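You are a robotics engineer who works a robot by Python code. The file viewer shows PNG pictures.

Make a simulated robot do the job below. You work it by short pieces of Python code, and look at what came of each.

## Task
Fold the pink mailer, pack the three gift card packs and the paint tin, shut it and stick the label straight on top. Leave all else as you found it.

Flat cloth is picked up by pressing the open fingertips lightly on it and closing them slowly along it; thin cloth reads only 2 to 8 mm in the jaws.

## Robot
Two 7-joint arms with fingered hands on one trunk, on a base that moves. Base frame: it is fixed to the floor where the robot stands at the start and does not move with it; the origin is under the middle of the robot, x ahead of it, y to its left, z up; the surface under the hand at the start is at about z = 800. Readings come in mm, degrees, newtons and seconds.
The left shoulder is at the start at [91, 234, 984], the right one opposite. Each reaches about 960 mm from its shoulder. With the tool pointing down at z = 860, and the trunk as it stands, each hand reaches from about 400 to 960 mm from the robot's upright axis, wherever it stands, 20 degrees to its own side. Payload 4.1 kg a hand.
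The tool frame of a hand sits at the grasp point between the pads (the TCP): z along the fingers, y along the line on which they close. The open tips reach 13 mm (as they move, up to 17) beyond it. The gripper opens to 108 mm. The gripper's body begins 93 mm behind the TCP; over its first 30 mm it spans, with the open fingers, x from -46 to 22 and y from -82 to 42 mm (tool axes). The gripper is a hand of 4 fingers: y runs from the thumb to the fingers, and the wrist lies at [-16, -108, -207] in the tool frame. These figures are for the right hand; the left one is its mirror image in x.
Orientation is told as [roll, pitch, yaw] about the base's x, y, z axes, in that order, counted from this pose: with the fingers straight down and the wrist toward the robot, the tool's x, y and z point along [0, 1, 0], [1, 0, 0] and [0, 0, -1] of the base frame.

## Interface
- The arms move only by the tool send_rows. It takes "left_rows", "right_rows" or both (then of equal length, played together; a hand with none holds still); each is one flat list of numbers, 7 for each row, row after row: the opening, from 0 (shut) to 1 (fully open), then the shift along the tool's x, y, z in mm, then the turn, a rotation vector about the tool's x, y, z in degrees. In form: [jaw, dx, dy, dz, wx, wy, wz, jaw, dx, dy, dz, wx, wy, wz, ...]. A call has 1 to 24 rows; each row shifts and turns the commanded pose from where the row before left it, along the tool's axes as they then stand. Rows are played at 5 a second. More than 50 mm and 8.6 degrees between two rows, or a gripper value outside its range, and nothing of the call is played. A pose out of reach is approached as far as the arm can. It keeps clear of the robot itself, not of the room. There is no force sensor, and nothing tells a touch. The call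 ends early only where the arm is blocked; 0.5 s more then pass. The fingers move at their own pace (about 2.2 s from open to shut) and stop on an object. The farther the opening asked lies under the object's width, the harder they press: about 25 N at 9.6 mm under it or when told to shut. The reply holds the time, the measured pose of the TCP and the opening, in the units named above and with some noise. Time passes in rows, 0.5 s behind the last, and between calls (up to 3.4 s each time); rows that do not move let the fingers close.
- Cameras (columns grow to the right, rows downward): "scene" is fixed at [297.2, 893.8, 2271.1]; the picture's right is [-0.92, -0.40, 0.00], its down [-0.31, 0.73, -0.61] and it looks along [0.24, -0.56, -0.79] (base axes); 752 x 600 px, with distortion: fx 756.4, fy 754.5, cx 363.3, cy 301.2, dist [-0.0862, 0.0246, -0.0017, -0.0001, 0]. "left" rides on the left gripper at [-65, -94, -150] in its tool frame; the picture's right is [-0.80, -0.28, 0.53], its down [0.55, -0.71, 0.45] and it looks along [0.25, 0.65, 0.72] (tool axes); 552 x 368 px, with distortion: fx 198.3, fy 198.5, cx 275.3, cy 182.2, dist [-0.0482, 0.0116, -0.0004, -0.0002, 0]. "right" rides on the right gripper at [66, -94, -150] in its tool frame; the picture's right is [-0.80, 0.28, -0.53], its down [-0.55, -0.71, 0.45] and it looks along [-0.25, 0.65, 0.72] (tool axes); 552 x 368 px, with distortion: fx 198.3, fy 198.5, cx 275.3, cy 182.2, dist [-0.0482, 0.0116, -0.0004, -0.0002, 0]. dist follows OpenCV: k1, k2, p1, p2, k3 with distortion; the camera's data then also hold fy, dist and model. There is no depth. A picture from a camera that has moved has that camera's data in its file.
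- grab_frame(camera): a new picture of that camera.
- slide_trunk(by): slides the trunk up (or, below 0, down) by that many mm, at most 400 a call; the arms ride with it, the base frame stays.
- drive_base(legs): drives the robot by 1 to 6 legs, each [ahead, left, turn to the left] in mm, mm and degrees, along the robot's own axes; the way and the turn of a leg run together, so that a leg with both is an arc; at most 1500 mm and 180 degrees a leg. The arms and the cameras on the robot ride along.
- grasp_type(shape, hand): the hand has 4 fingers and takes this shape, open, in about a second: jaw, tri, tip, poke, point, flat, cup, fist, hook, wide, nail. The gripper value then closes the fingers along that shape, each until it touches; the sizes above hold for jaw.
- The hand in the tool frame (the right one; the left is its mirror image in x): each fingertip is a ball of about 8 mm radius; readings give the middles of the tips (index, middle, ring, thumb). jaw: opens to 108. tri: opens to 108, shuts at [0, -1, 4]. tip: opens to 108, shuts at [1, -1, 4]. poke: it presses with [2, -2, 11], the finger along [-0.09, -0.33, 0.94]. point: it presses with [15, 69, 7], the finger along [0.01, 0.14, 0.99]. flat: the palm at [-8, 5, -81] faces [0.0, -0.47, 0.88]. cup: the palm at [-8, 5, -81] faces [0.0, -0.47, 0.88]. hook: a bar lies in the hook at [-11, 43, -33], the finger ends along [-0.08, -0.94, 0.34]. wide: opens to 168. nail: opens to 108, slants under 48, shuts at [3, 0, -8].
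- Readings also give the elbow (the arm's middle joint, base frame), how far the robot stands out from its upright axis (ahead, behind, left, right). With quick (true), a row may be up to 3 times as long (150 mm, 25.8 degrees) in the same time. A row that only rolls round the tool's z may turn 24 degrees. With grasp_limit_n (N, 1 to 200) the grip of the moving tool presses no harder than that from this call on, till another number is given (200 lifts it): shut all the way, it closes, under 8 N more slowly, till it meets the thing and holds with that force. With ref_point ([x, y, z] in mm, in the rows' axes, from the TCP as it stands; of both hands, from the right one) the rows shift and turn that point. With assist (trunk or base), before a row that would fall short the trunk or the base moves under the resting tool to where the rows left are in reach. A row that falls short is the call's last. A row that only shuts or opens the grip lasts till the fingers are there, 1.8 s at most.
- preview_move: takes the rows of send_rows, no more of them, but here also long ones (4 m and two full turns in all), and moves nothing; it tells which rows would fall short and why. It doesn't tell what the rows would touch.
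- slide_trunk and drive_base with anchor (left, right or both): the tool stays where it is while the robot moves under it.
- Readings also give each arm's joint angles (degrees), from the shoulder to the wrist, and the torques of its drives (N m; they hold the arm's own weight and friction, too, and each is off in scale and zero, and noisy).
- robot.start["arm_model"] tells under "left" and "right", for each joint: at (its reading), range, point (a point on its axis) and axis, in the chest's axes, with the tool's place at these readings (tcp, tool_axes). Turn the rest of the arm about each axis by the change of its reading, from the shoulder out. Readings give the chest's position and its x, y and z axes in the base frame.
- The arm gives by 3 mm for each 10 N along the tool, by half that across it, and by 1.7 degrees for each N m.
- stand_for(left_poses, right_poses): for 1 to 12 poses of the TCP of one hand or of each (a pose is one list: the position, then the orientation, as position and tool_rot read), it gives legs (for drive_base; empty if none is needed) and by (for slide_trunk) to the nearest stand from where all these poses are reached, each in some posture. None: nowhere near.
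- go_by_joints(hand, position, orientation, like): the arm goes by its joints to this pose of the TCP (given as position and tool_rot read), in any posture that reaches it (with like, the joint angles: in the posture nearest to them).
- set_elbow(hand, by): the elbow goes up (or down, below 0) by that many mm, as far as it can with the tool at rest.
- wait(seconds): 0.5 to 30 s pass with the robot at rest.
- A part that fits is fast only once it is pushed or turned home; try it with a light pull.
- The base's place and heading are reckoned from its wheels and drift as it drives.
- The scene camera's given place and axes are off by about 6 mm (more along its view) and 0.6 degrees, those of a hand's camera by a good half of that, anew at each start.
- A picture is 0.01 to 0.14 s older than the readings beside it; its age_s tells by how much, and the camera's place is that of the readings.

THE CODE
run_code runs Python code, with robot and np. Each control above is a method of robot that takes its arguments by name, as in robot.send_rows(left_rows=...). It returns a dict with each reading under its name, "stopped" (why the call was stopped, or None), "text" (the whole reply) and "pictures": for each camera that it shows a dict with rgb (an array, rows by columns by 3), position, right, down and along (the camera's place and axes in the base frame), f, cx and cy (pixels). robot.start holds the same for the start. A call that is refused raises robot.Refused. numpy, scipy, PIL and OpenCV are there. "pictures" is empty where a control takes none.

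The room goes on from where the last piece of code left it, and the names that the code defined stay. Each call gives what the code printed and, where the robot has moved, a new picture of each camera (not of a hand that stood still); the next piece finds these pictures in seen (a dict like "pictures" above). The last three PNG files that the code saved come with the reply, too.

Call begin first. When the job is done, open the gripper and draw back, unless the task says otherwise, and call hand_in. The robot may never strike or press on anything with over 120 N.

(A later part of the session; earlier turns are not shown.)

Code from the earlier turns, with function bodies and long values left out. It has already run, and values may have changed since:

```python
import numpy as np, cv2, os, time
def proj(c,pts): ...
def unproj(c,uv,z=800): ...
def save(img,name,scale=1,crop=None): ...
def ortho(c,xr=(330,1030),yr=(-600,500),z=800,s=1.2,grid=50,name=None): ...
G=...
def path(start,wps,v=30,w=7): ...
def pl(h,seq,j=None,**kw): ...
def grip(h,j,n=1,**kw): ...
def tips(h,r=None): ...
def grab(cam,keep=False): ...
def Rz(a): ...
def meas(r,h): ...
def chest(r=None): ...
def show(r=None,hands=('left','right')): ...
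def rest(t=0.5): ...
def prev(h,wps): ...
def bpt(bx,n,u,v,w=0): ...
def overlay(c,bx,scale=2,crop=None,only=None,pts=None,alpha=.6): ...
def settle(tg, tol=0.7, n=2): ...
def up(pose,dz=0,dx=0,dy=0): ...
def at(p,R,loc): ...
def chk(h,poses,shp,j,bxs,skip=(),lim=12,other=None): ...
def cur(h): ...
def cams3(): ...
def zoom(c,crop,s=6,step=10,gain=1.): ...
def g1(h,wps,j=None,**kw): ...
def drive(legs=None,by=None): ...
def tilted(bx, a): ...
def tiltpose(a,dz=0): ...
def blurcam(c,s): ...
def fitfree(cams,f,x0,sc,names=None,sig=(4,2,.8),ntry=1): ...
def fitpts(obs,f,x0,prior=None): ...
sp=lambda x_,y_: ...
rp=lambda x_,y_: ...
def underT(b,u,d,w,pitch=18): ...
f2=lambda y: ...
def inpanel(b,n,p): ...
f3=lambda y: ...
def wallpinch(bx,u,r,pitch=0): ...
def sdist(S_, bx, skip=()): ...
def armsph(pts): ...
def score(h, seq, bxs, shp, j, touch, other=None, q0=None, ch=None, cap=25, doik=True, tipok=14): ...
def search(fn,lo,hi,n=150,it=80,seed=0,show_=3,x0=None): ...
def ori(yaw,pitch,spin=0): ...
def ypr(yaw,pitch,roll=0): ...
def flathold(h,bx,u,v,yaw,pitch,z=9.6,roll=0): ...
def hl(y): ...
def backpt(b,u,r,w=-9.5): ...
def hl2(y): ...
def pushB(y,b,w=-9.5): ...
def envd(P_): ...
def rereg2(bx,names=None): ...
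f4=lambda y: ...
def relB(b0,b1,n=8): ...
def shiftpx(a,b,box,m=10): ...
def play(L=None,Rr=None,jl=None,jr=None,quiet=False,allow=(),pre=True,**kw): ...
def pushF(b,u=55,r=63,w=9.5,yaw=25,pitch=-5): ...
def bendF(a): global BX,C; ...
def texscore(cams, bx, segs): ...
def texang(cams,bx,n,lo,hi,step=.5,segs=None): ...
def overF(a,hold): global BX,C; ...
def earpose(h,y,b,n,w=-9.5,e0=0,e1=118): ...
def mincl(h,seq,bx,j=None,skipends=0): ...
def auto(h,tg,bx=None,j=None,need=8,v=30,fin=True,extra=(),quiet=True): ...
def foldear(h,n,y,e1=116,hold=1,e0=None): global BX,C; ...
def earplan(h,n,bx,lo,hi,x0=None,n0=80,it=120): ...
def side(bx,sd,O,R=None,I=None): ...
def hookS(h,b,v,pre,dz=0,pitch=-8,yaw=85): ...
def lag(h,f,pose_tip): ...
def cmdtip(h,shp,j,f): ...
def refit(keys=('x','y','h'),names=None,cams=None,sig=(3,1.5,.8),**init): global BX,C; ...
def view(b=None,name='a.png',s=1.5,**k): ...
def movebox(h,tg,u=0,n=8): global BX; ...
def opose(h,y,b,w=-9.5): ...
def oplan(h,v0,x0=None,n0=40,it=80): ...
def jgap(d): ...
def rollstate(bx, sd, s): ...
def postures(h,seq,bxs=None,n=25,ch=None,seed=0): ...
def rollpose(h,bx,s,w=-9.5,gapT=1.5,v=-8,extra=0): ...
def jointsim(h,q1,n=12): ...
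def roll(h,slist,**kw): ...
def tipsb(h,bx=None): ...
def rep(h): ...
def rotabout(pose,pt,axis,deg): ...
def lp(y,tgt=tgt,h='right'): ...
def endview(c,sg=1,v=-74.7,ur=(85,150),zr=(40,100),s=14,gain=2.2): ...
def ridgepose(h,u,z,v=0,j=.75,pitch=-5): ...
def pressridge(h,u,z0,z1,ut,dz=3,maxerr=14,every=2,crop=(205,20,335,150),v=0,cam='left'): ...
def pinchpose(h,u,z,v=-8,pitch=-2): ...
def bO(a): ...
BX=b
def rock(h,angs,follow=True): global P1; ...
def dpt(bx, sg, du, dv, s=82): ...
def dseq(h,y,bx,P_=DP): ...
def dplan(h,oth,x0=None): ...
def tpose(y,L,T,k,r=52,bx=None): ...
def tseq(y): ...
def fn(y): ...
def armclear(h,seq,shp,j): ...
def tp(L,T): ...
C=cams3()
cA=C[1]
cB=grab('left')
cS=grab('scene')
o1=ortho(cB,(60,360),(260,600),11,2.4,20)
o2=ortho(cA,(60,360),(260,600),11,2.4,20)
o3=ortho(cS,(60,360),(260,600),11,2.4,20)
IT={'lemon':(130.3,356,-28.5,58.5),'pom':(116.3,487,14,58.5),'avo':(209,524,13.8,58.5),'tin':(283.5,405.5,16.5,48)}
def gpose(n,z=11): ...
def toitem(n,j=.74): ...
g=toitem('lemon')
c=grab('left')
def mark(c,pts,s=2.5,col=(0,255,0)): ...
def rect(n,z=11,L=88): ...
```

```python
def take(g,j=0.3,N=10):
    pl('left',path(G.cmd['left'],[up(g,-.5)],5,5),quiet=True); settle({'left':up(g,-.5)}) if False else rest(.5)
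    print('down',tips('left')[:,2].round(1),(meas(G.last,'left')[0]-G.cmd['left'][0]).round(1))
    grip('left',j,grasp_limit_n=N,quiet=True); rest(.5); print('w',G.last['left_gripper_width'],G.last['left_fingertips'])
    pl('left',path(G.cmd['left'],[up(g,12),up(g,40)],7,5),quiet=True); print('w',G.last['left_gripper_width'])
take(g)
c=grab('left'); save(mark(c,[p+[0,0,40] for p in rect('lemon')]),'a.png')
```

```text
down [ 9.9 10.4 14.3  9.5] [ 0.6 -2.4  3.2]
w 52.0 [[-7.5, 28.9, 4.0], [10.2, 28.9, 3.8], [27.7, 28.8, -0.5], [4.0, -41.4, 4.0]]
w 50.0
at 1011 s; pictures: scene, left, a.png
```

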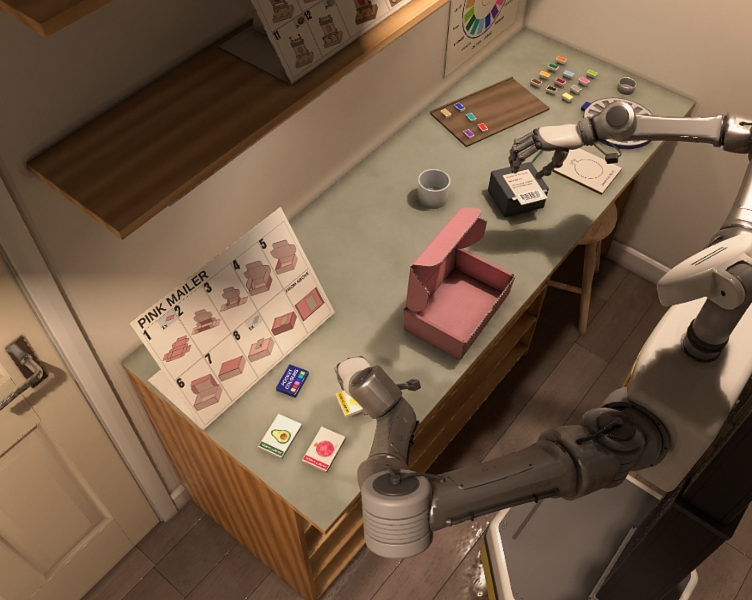

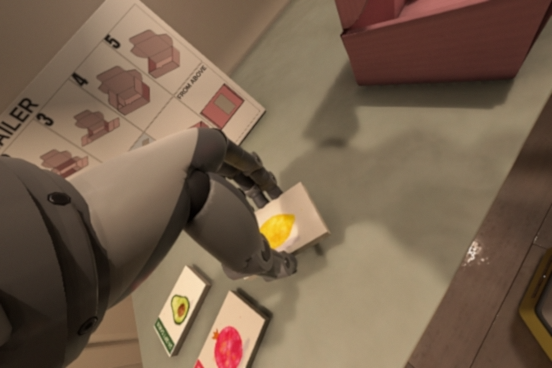

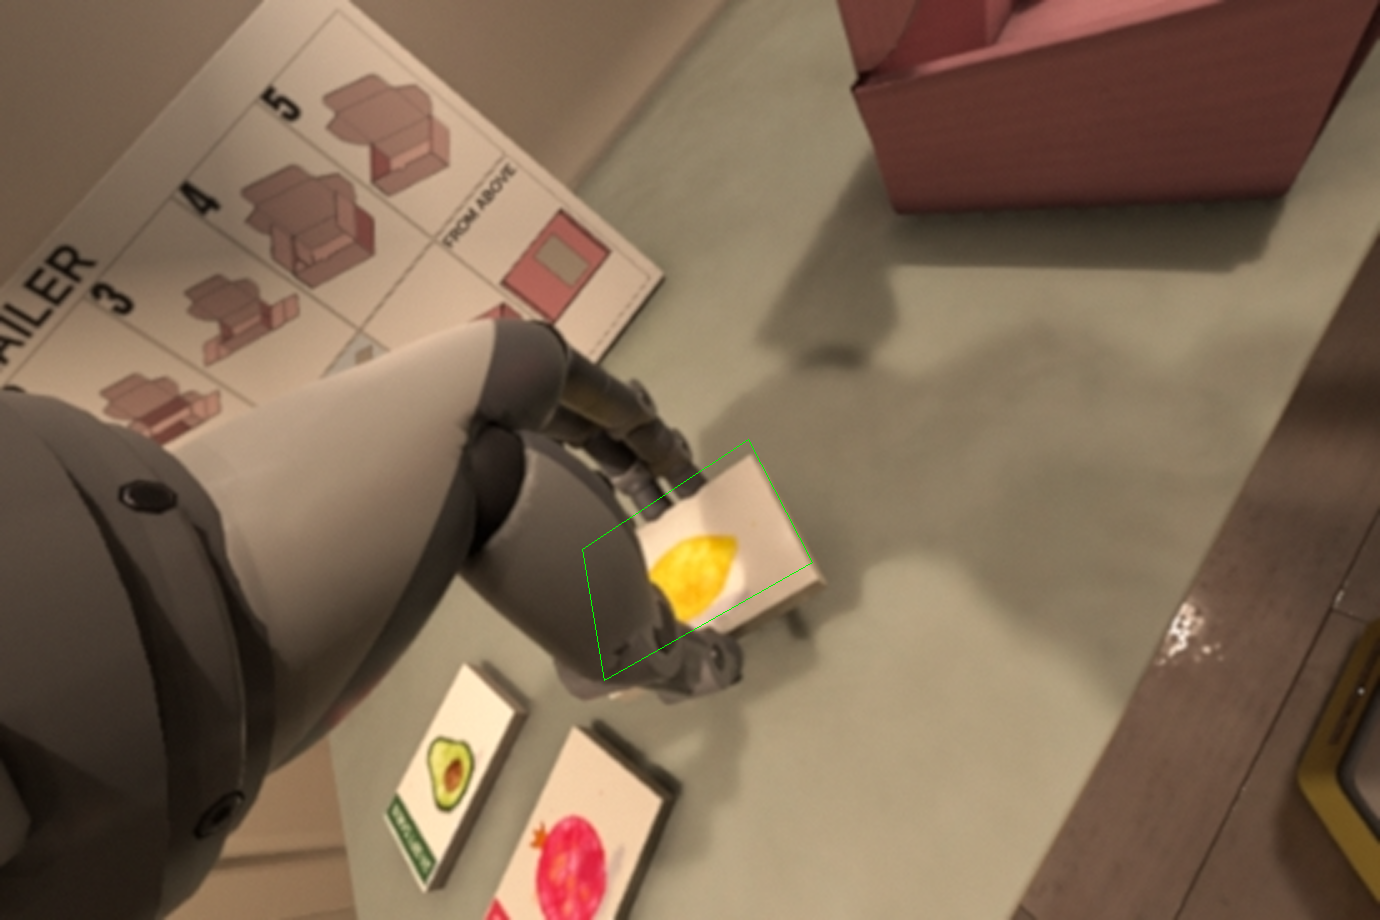

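```python
def ppose(u,v,z,off=(4,-6)):
    p=bpt(BX,'base',u,v); p[2]=z; return at(p,ypr(BX['h'],-1.2),np.array([off[0],off[1],0.]))
def carry(u,v,z,off=(4,-6),j=.5):
    cu=G.cmd['left']; a=(np.r_[cu[0][:2],108],cu[1])
    w=[a,ppose(-190,-75,108,off),ppose(u,-70,108,off),ppose(u,v,104,off)]
    s=path(cu,w,20,4); s2=path(w[-1],[ppose(u,v,z,off)],8,4)
    print(chk('left',s,'jaw',j,BX,('table',),other=cur('right')),chk('left',s2,'jaw',.62,BX,('base','table')),prev('left',w+[s2[-1]])[:200])
    return s,s2
s,s2=carry(-45,-6,16.5)
```

```text
{} {'L': (10.3, 'm', 0)} left hand would fall short: row 2, 3 (row 2: joint 3, 4 at its end (1 is at the shoulder); short by 54.0 mm and 9.0 degrees; another posture of the arm reaches the last pose; with assist the robot loo
at 1011 s; pictures: scene
```

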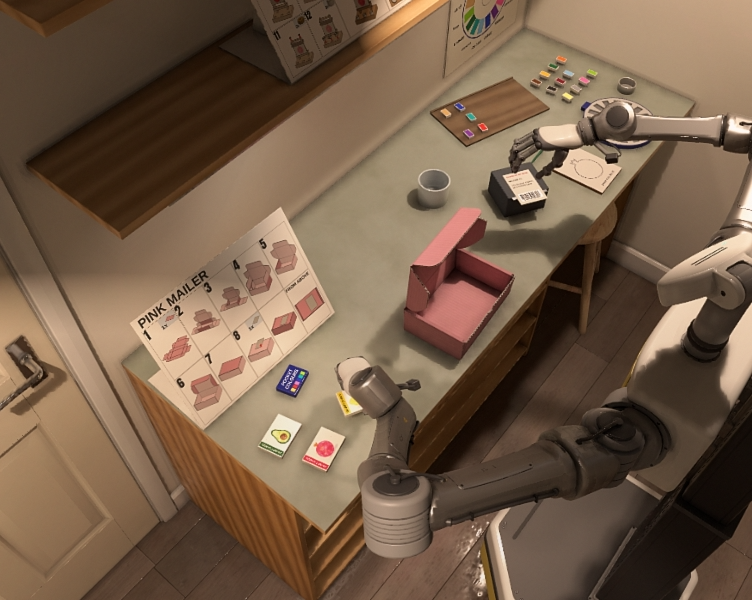

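```python
def ppose(u,v,z,off=(4,-6),yaw=0):
    p=bpt(BX,'base',u,v); p[2]=z; return at(p,ypr(BX['h']+yaw,-1.2),np.array([off[0],off[1],0.]))
def carryw(u,v,off,start,y1=-60,v1=-62,v2=-45):
    a=(np.r_[start[0][:2],108],start[1])
    return [a,ppose(-200,v1,108,off,y1),ppose(-90,v1,106,off,y1*.75),ppose(min(u,-30)+10,v2,104,off,y1*.35),ppose(u,v-8,100,off)]
for y1,v1,v2 in ((-60,-62,-45),(-70,-58,-40),(-50,-66,-40),(-80,-55,-35)):
    w=carryw(-45,-6,(4,-6),G.cmd['left'],y1,v1,v2)+[ppose(-45,-6,70),ppose(-45,-6,16.5)]
    s=path(G.cmd['left'],w,15,4)
    print(y1,chk('left',s,'jaw',.55,BX,('table','base'),other=cur('right')),prev('left',path(G.cmd['left'],w,45,12))[:150])
```

```text
-60 {} every row is in reach
-70 {} every row is in reach
-50 {} every row is in reach
-80 {} every row is in reach
at 1011 s; pictures: scene
```

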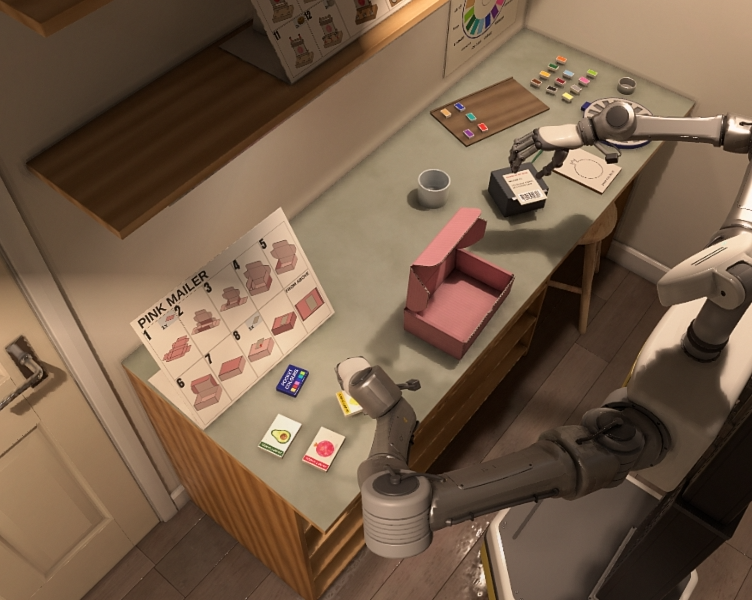

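```python
w=carryw(-45,-6,(4,-6),G.cmd['left'],-70,-55,-40)+[ppose(-45,-6,70),ppose(-45,-6,35)]
pl('left',path(G.cmd['left'],w,16,4)); settle({'left':w[-1]})
C=cams3(); save(overlay(C[1],BX,2.5),'b.png'); save(overlay(C[2],BX,3,(0,60,300,300)),'c.png')
```

```text
L p [112.6  45.2  33.3] rpy [-0.3 -1.   5.6] w 50.2 jaw err [ 1.5 -0.7 -1.8] [-0.3  0.2  0.2] q [  91   32 -102  123   44  -83  125]
at 1022 s; pictures: scene, left, b.png, c.png
```

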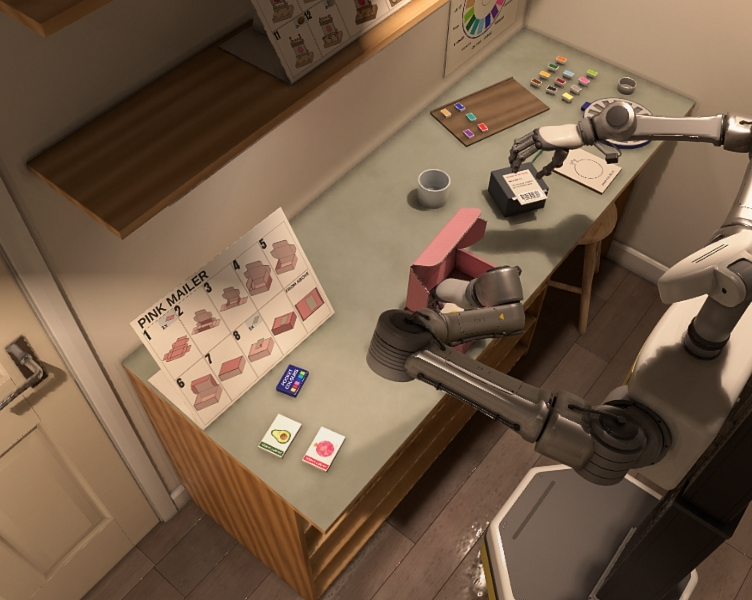

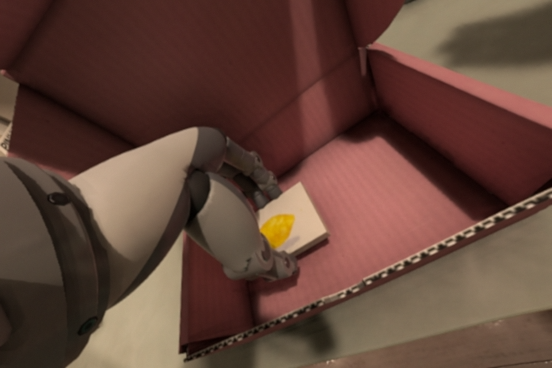

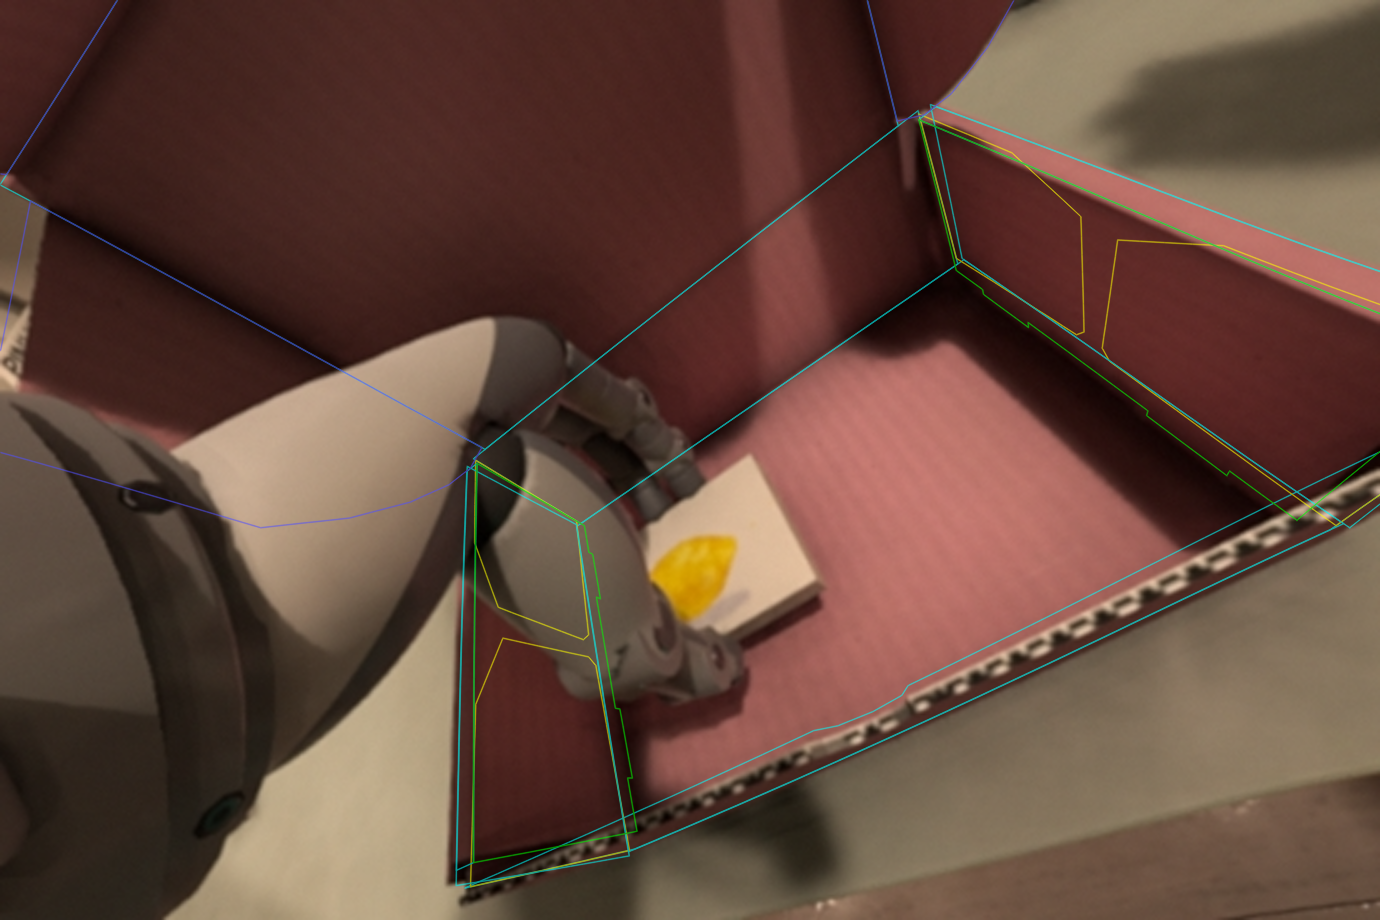

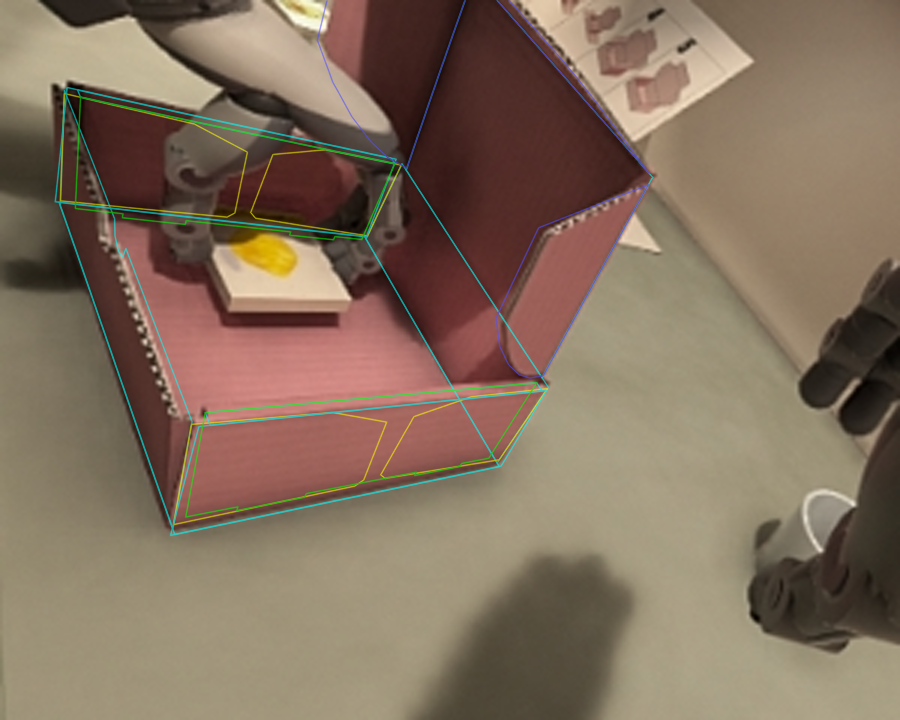

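```python
BX['F']=85.5
def putdown(u,v,z,off=(4,-6),jo=.68):
    pl('left',path(G.cmd['left'],[ppose(u,v,z,off)],4,4),quiet=True); rest(.5)
    print('err',(meas(G.last,'left')[0]-G.cmd['left'][0]).round(1))
    grip('left',jo,n=2,quiet=True); print('w',G.last['left_gripper_width'])
    pl('left',path(G.cmd['left'],[ppose(u,v,z+22,off)],6,4),quiet=True)
    pl('left',path(G.cmd['left'],[ppose(u,v-8,100,off)],15,4),min(jo,.5),quiet=True)
    return grab('right'),grab('left')
def leave(u,v,nxt,off=(4,-6),j=.74):
    g=gpose(nxt); w=carryw(u,v,off,g,-70,-55,-40)[::-1][1:]
    s=path(G.cmd['left'],w,28,7); print(chk('left',s,'jaw',.5,BX,('table','base')))
    pl('left',s,quiet=True); pl('left',path(G.cmd['left'],[up(g,45)],20,5),j,quiet=True); g1('left',up(g,16),skip=('table',),quiet=True); return g
cr_,cl_=putdown(-45,-6,17)
g=leave(-45,-6,'pom'); c=grab('left'); save(mark(c,rect('pom')),'a.png'); save(cr_['rgb'],'b.png',3,(0,60,300,300)); print(tips('left').round(1))
```

```text
err [-0.8  0.8  1. ]
w 75.0
{}
[[165.6 487.   21.4]
 [161.6 505.9  21.6]
 [156.3 523.7  25.6]
 [ 69.1 477.7  21. ]]
at 1037 s; pictures: scene, left, a.png, b.png
```

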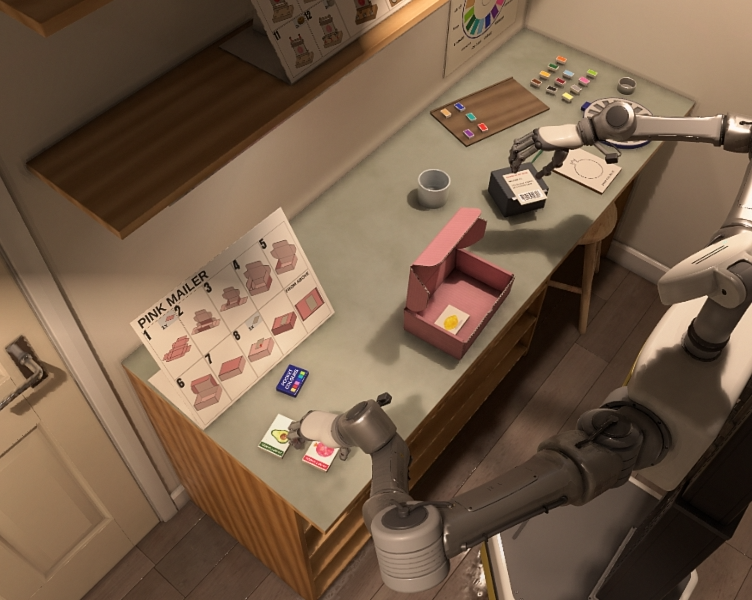

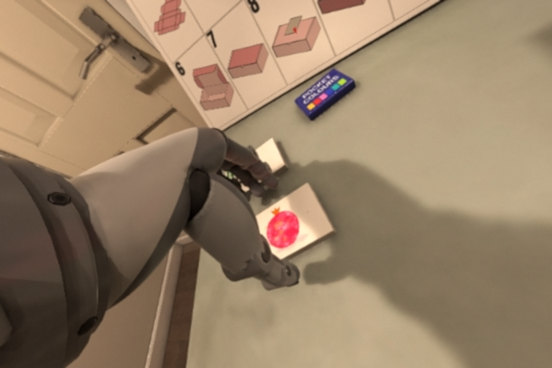

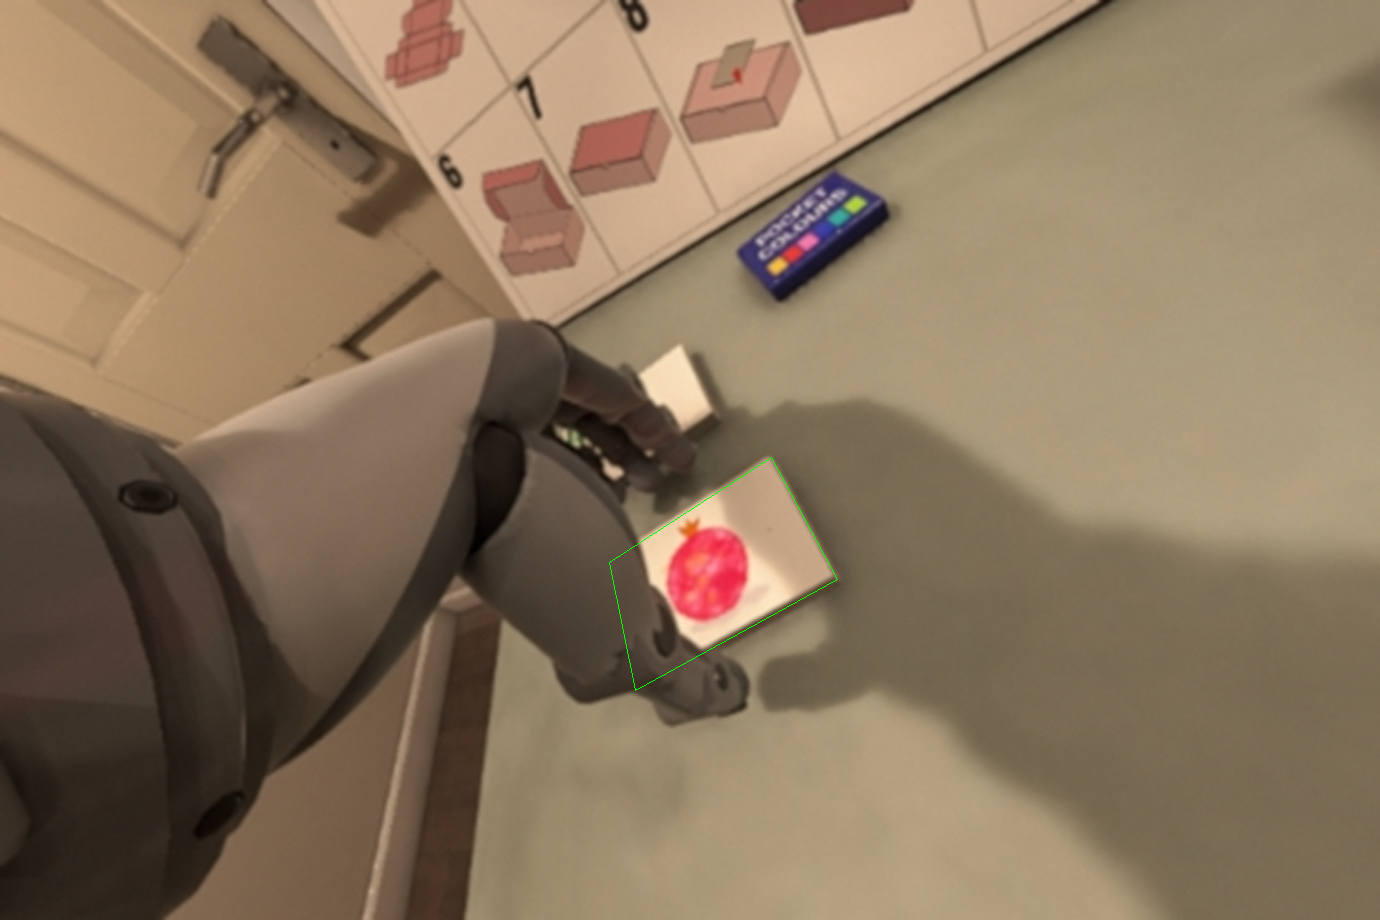

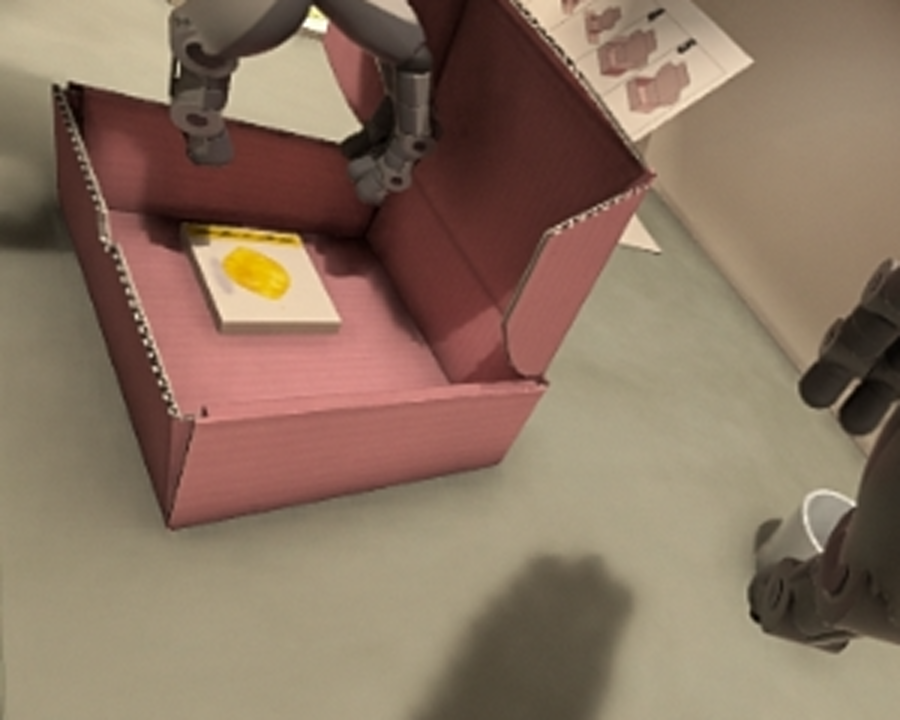

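```python
take(g)
c=grab('left'); save(mark(c,[p+[0,0,40] for p in rect('pom')]),'a.png')
```

```text
down [10.1 10.3 14.2  9.3] [1.1 1.1 2.4]
w 50.8 [[-9.3, 30.4, 4.0], [8.9, 30.4, 3.9], [28.7, 30.6, 0.0], [4.5, -38.6, 3.2]]
w 50.8
at 1042 s; pictures: scene, left, a.png
```

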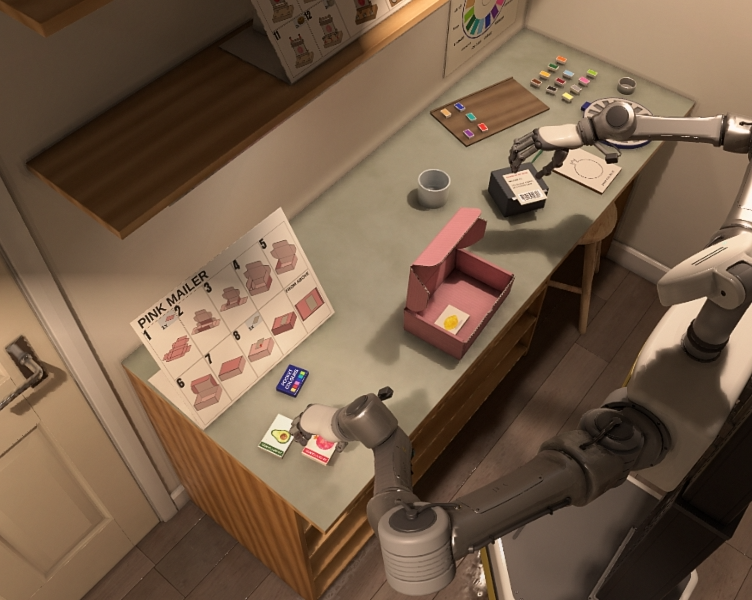

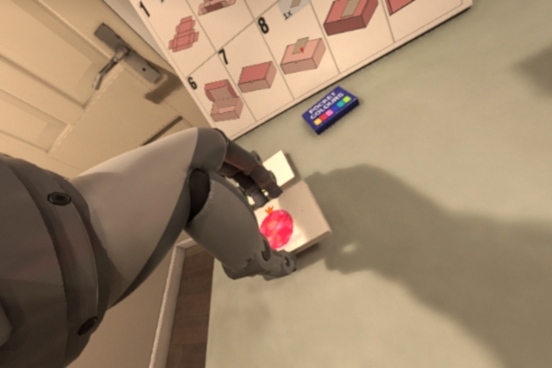

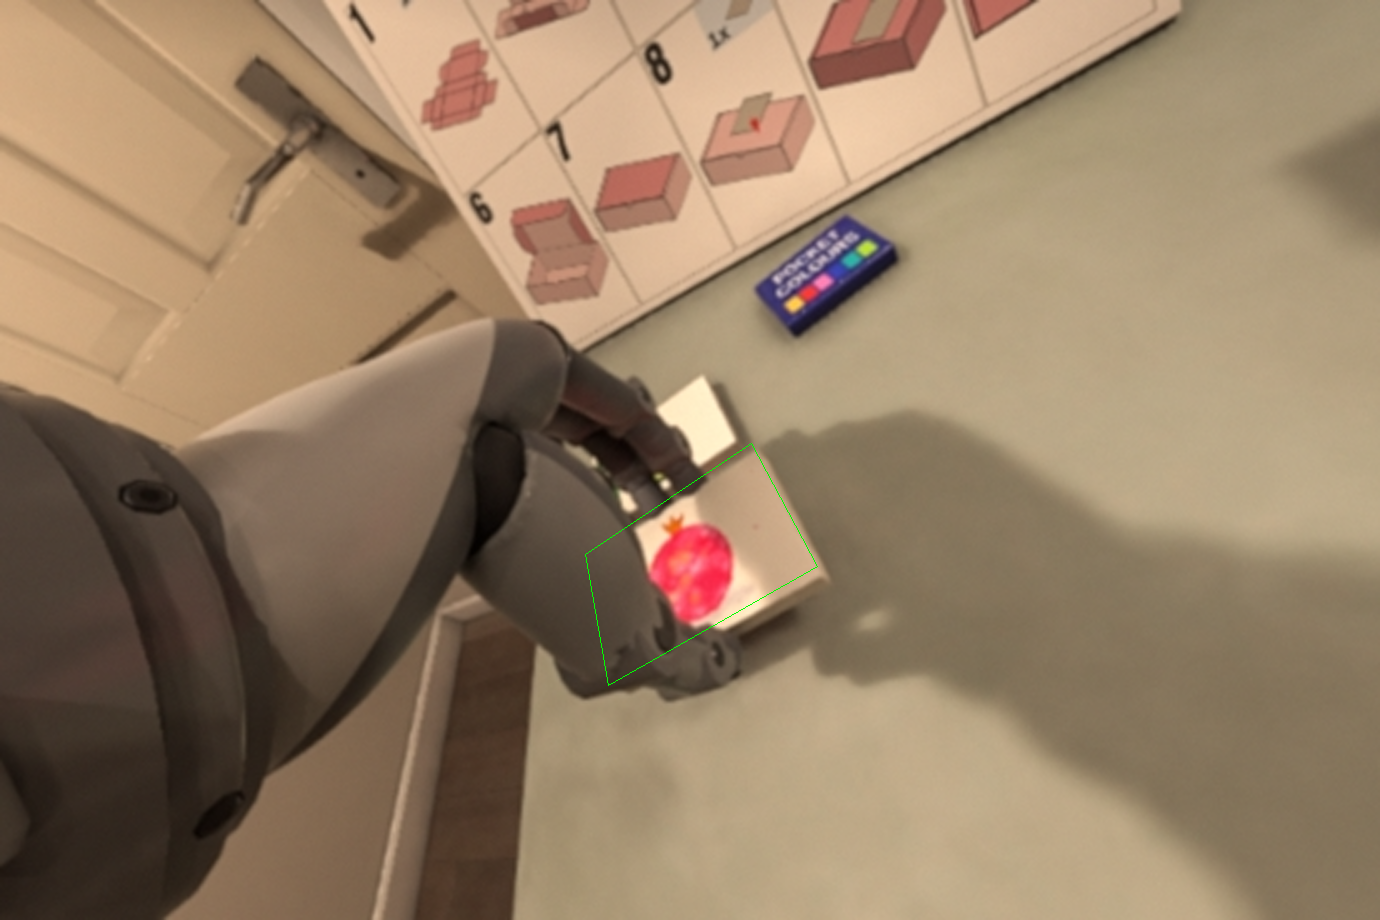

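```python
def bring(u,v,z,off):
    w=carryw(u,v,off,G.cmd['left'],-70,-55,-40)+[ppose(u,v,75,off),ppose(u,v,z+10,off)]
    s=path(G.cmd['left'],w,16,4); print(chk('left',s,'jaw',.55,BX,('table','base'),other=cur('right')))
    pl('left',s,quiet=True); settle({'left':w[-1]}); print('w',G.last['left_gripper_width'])
    if G.last['left_gripper_width']<36: raise RuntimeError('lost')
off=(3,-4); bring(-45,-6,29.5,off); cr_,cl_=putdown(-45,-6,29.5,off)
g=leave(-45,-6,'avo',off); c=grab('left'); save(mark(c,rect('avo')),'a.png'); save(cr_['rgb'],'b.png',3,(0,60,300,300))
```

```text
{}
w 50.8
err [-0.1 -0.2 -0.6]
w 73.9
{}
at 1070 s; pictures: scene, left, a.png, b.png
```

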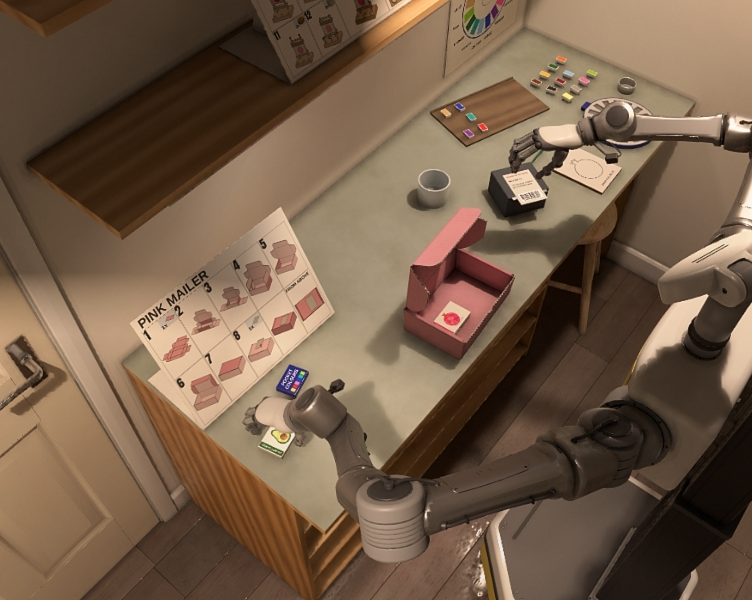

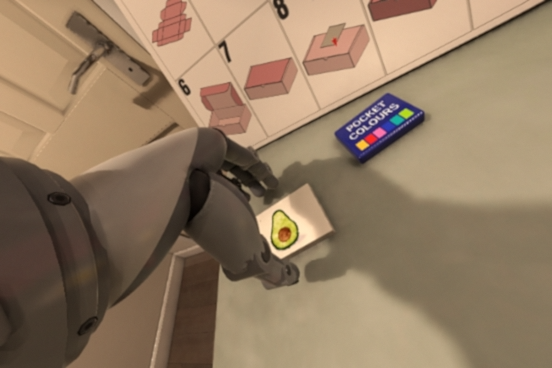

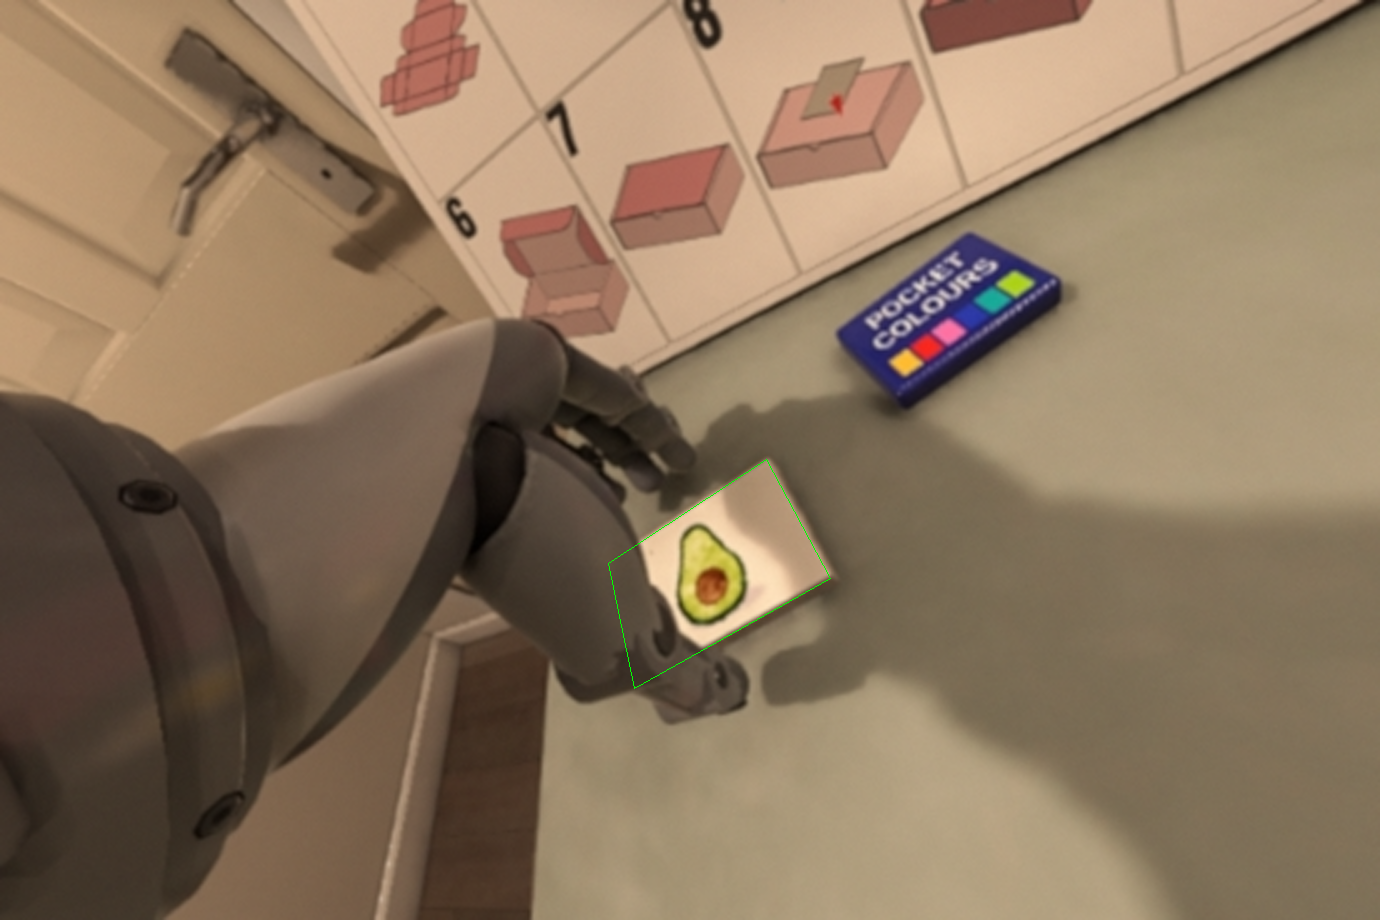

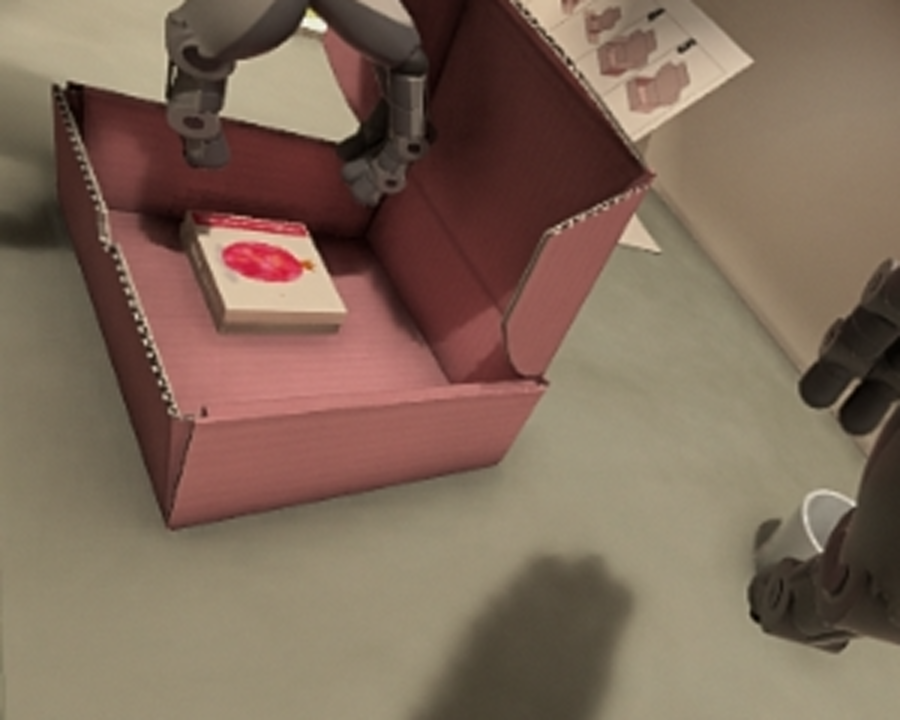

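```python
cT=c
save(zoom(cT,(325,85,435,170),10,10,1.5),'b.png')
take(g)
c=grab('left'); save(mark(c,[p+[0,0,40] for p in rect('avo')]),'a.png')
```

```text
down [ 7.6  8.  12.9  9. ] [-1.3 -0.2  1.8]
w 51.9 [[-8.0, 29.0, 4.6], [9.4, 28.4, 4.0], [27.7, 28.8, 0.4], [4.3, -42.5, 2.7]]
w 49.1
at 1075 s; pictures: scene, left, b.png, a.png
```

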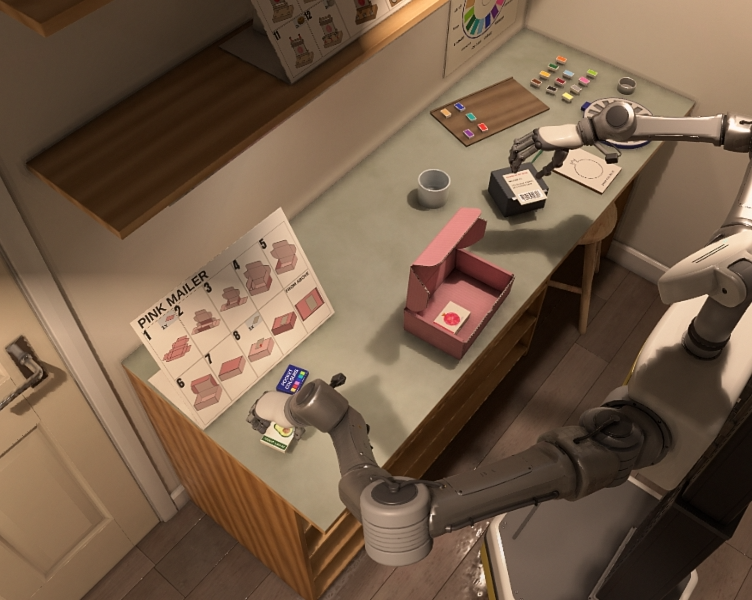

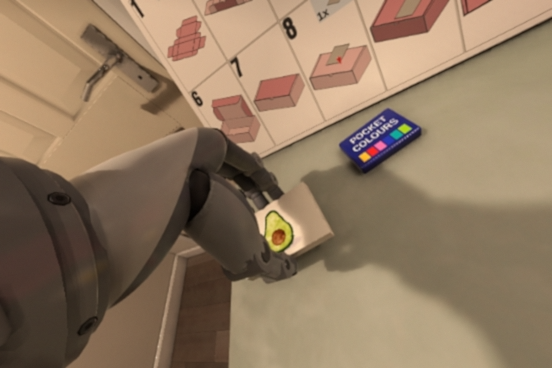

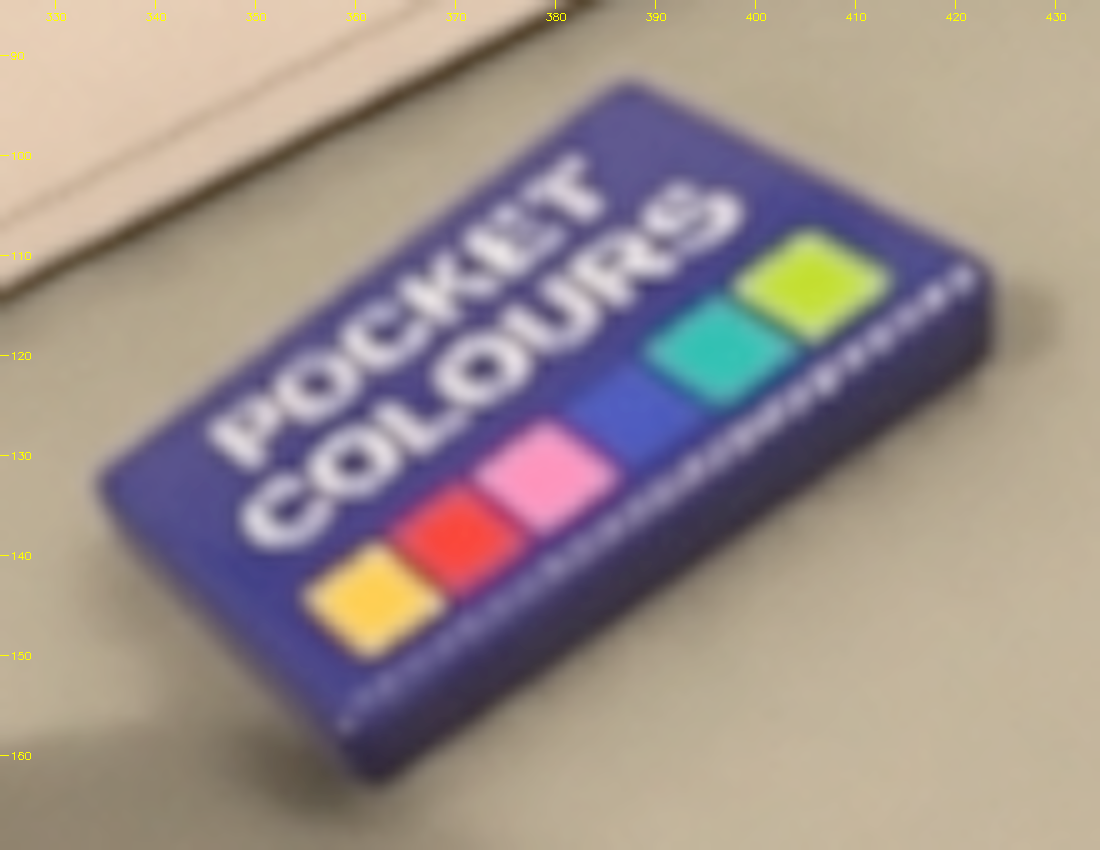

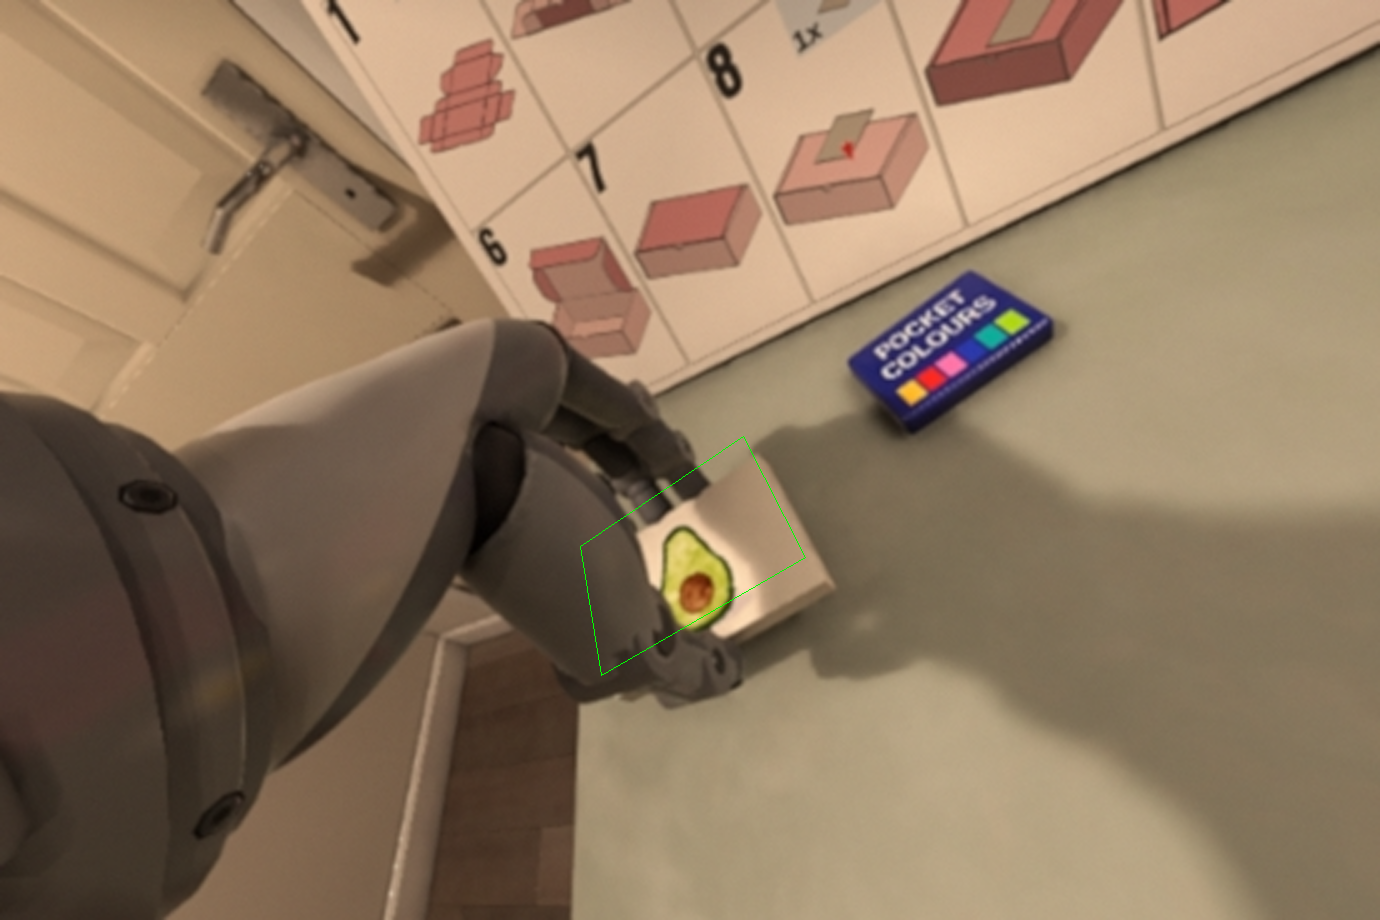

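```python
for zt in (9,11,13,15):
    P_=unproj(cT,[(332.5,132.5),(387,91),(425,110.5),(359,159)],zt); print(zt,P_[:,:2].round(1).tolist(),np.linalg.norm(P_-np.roll(P_,1,0),axis=1).round(1))
print(unproj(cT,[(424.5,121),(362,164.5)],-1).round(1))
off=(2,-7); bring(-45,-6,41,off); cr_,cl_=putdown(-45,-6,41,off)
save(cr_['rgb'],'b.png',3,(0,60,300,300))
```

```text
9 [[301.5, 446.0], [322.5, 377.9], [274.8, 363.2], [252.7, 431.6]] [50.9 71.3 49.9 71.9]
11 [[299.4, 445.8], [320.2, 378.5], [273.1, 364.0], [251.2, 431.6]] [50.2 70.4 49.3 71. ]
13 [[297.4, 445.6], [317.9, 379.2], [271.4, 364.9], [249.7, 431.6]] [49.6 69.6 48.7 70.2]
15 [[295.3, 445.5], [315.6, 379.8], [269.6, 365.7], [248.3, 431.6]] [49.  68.7 48.1 69.3]
[[271.8 365.   -1. ]
 [252.3 431.   -1. ]]
{'L': (11.5, 'm', 50)}
w 50.1
err [ 1.3  2.5 -0.9]
w 75.7
at 1095 s; pictures: scene, left, b.png
```

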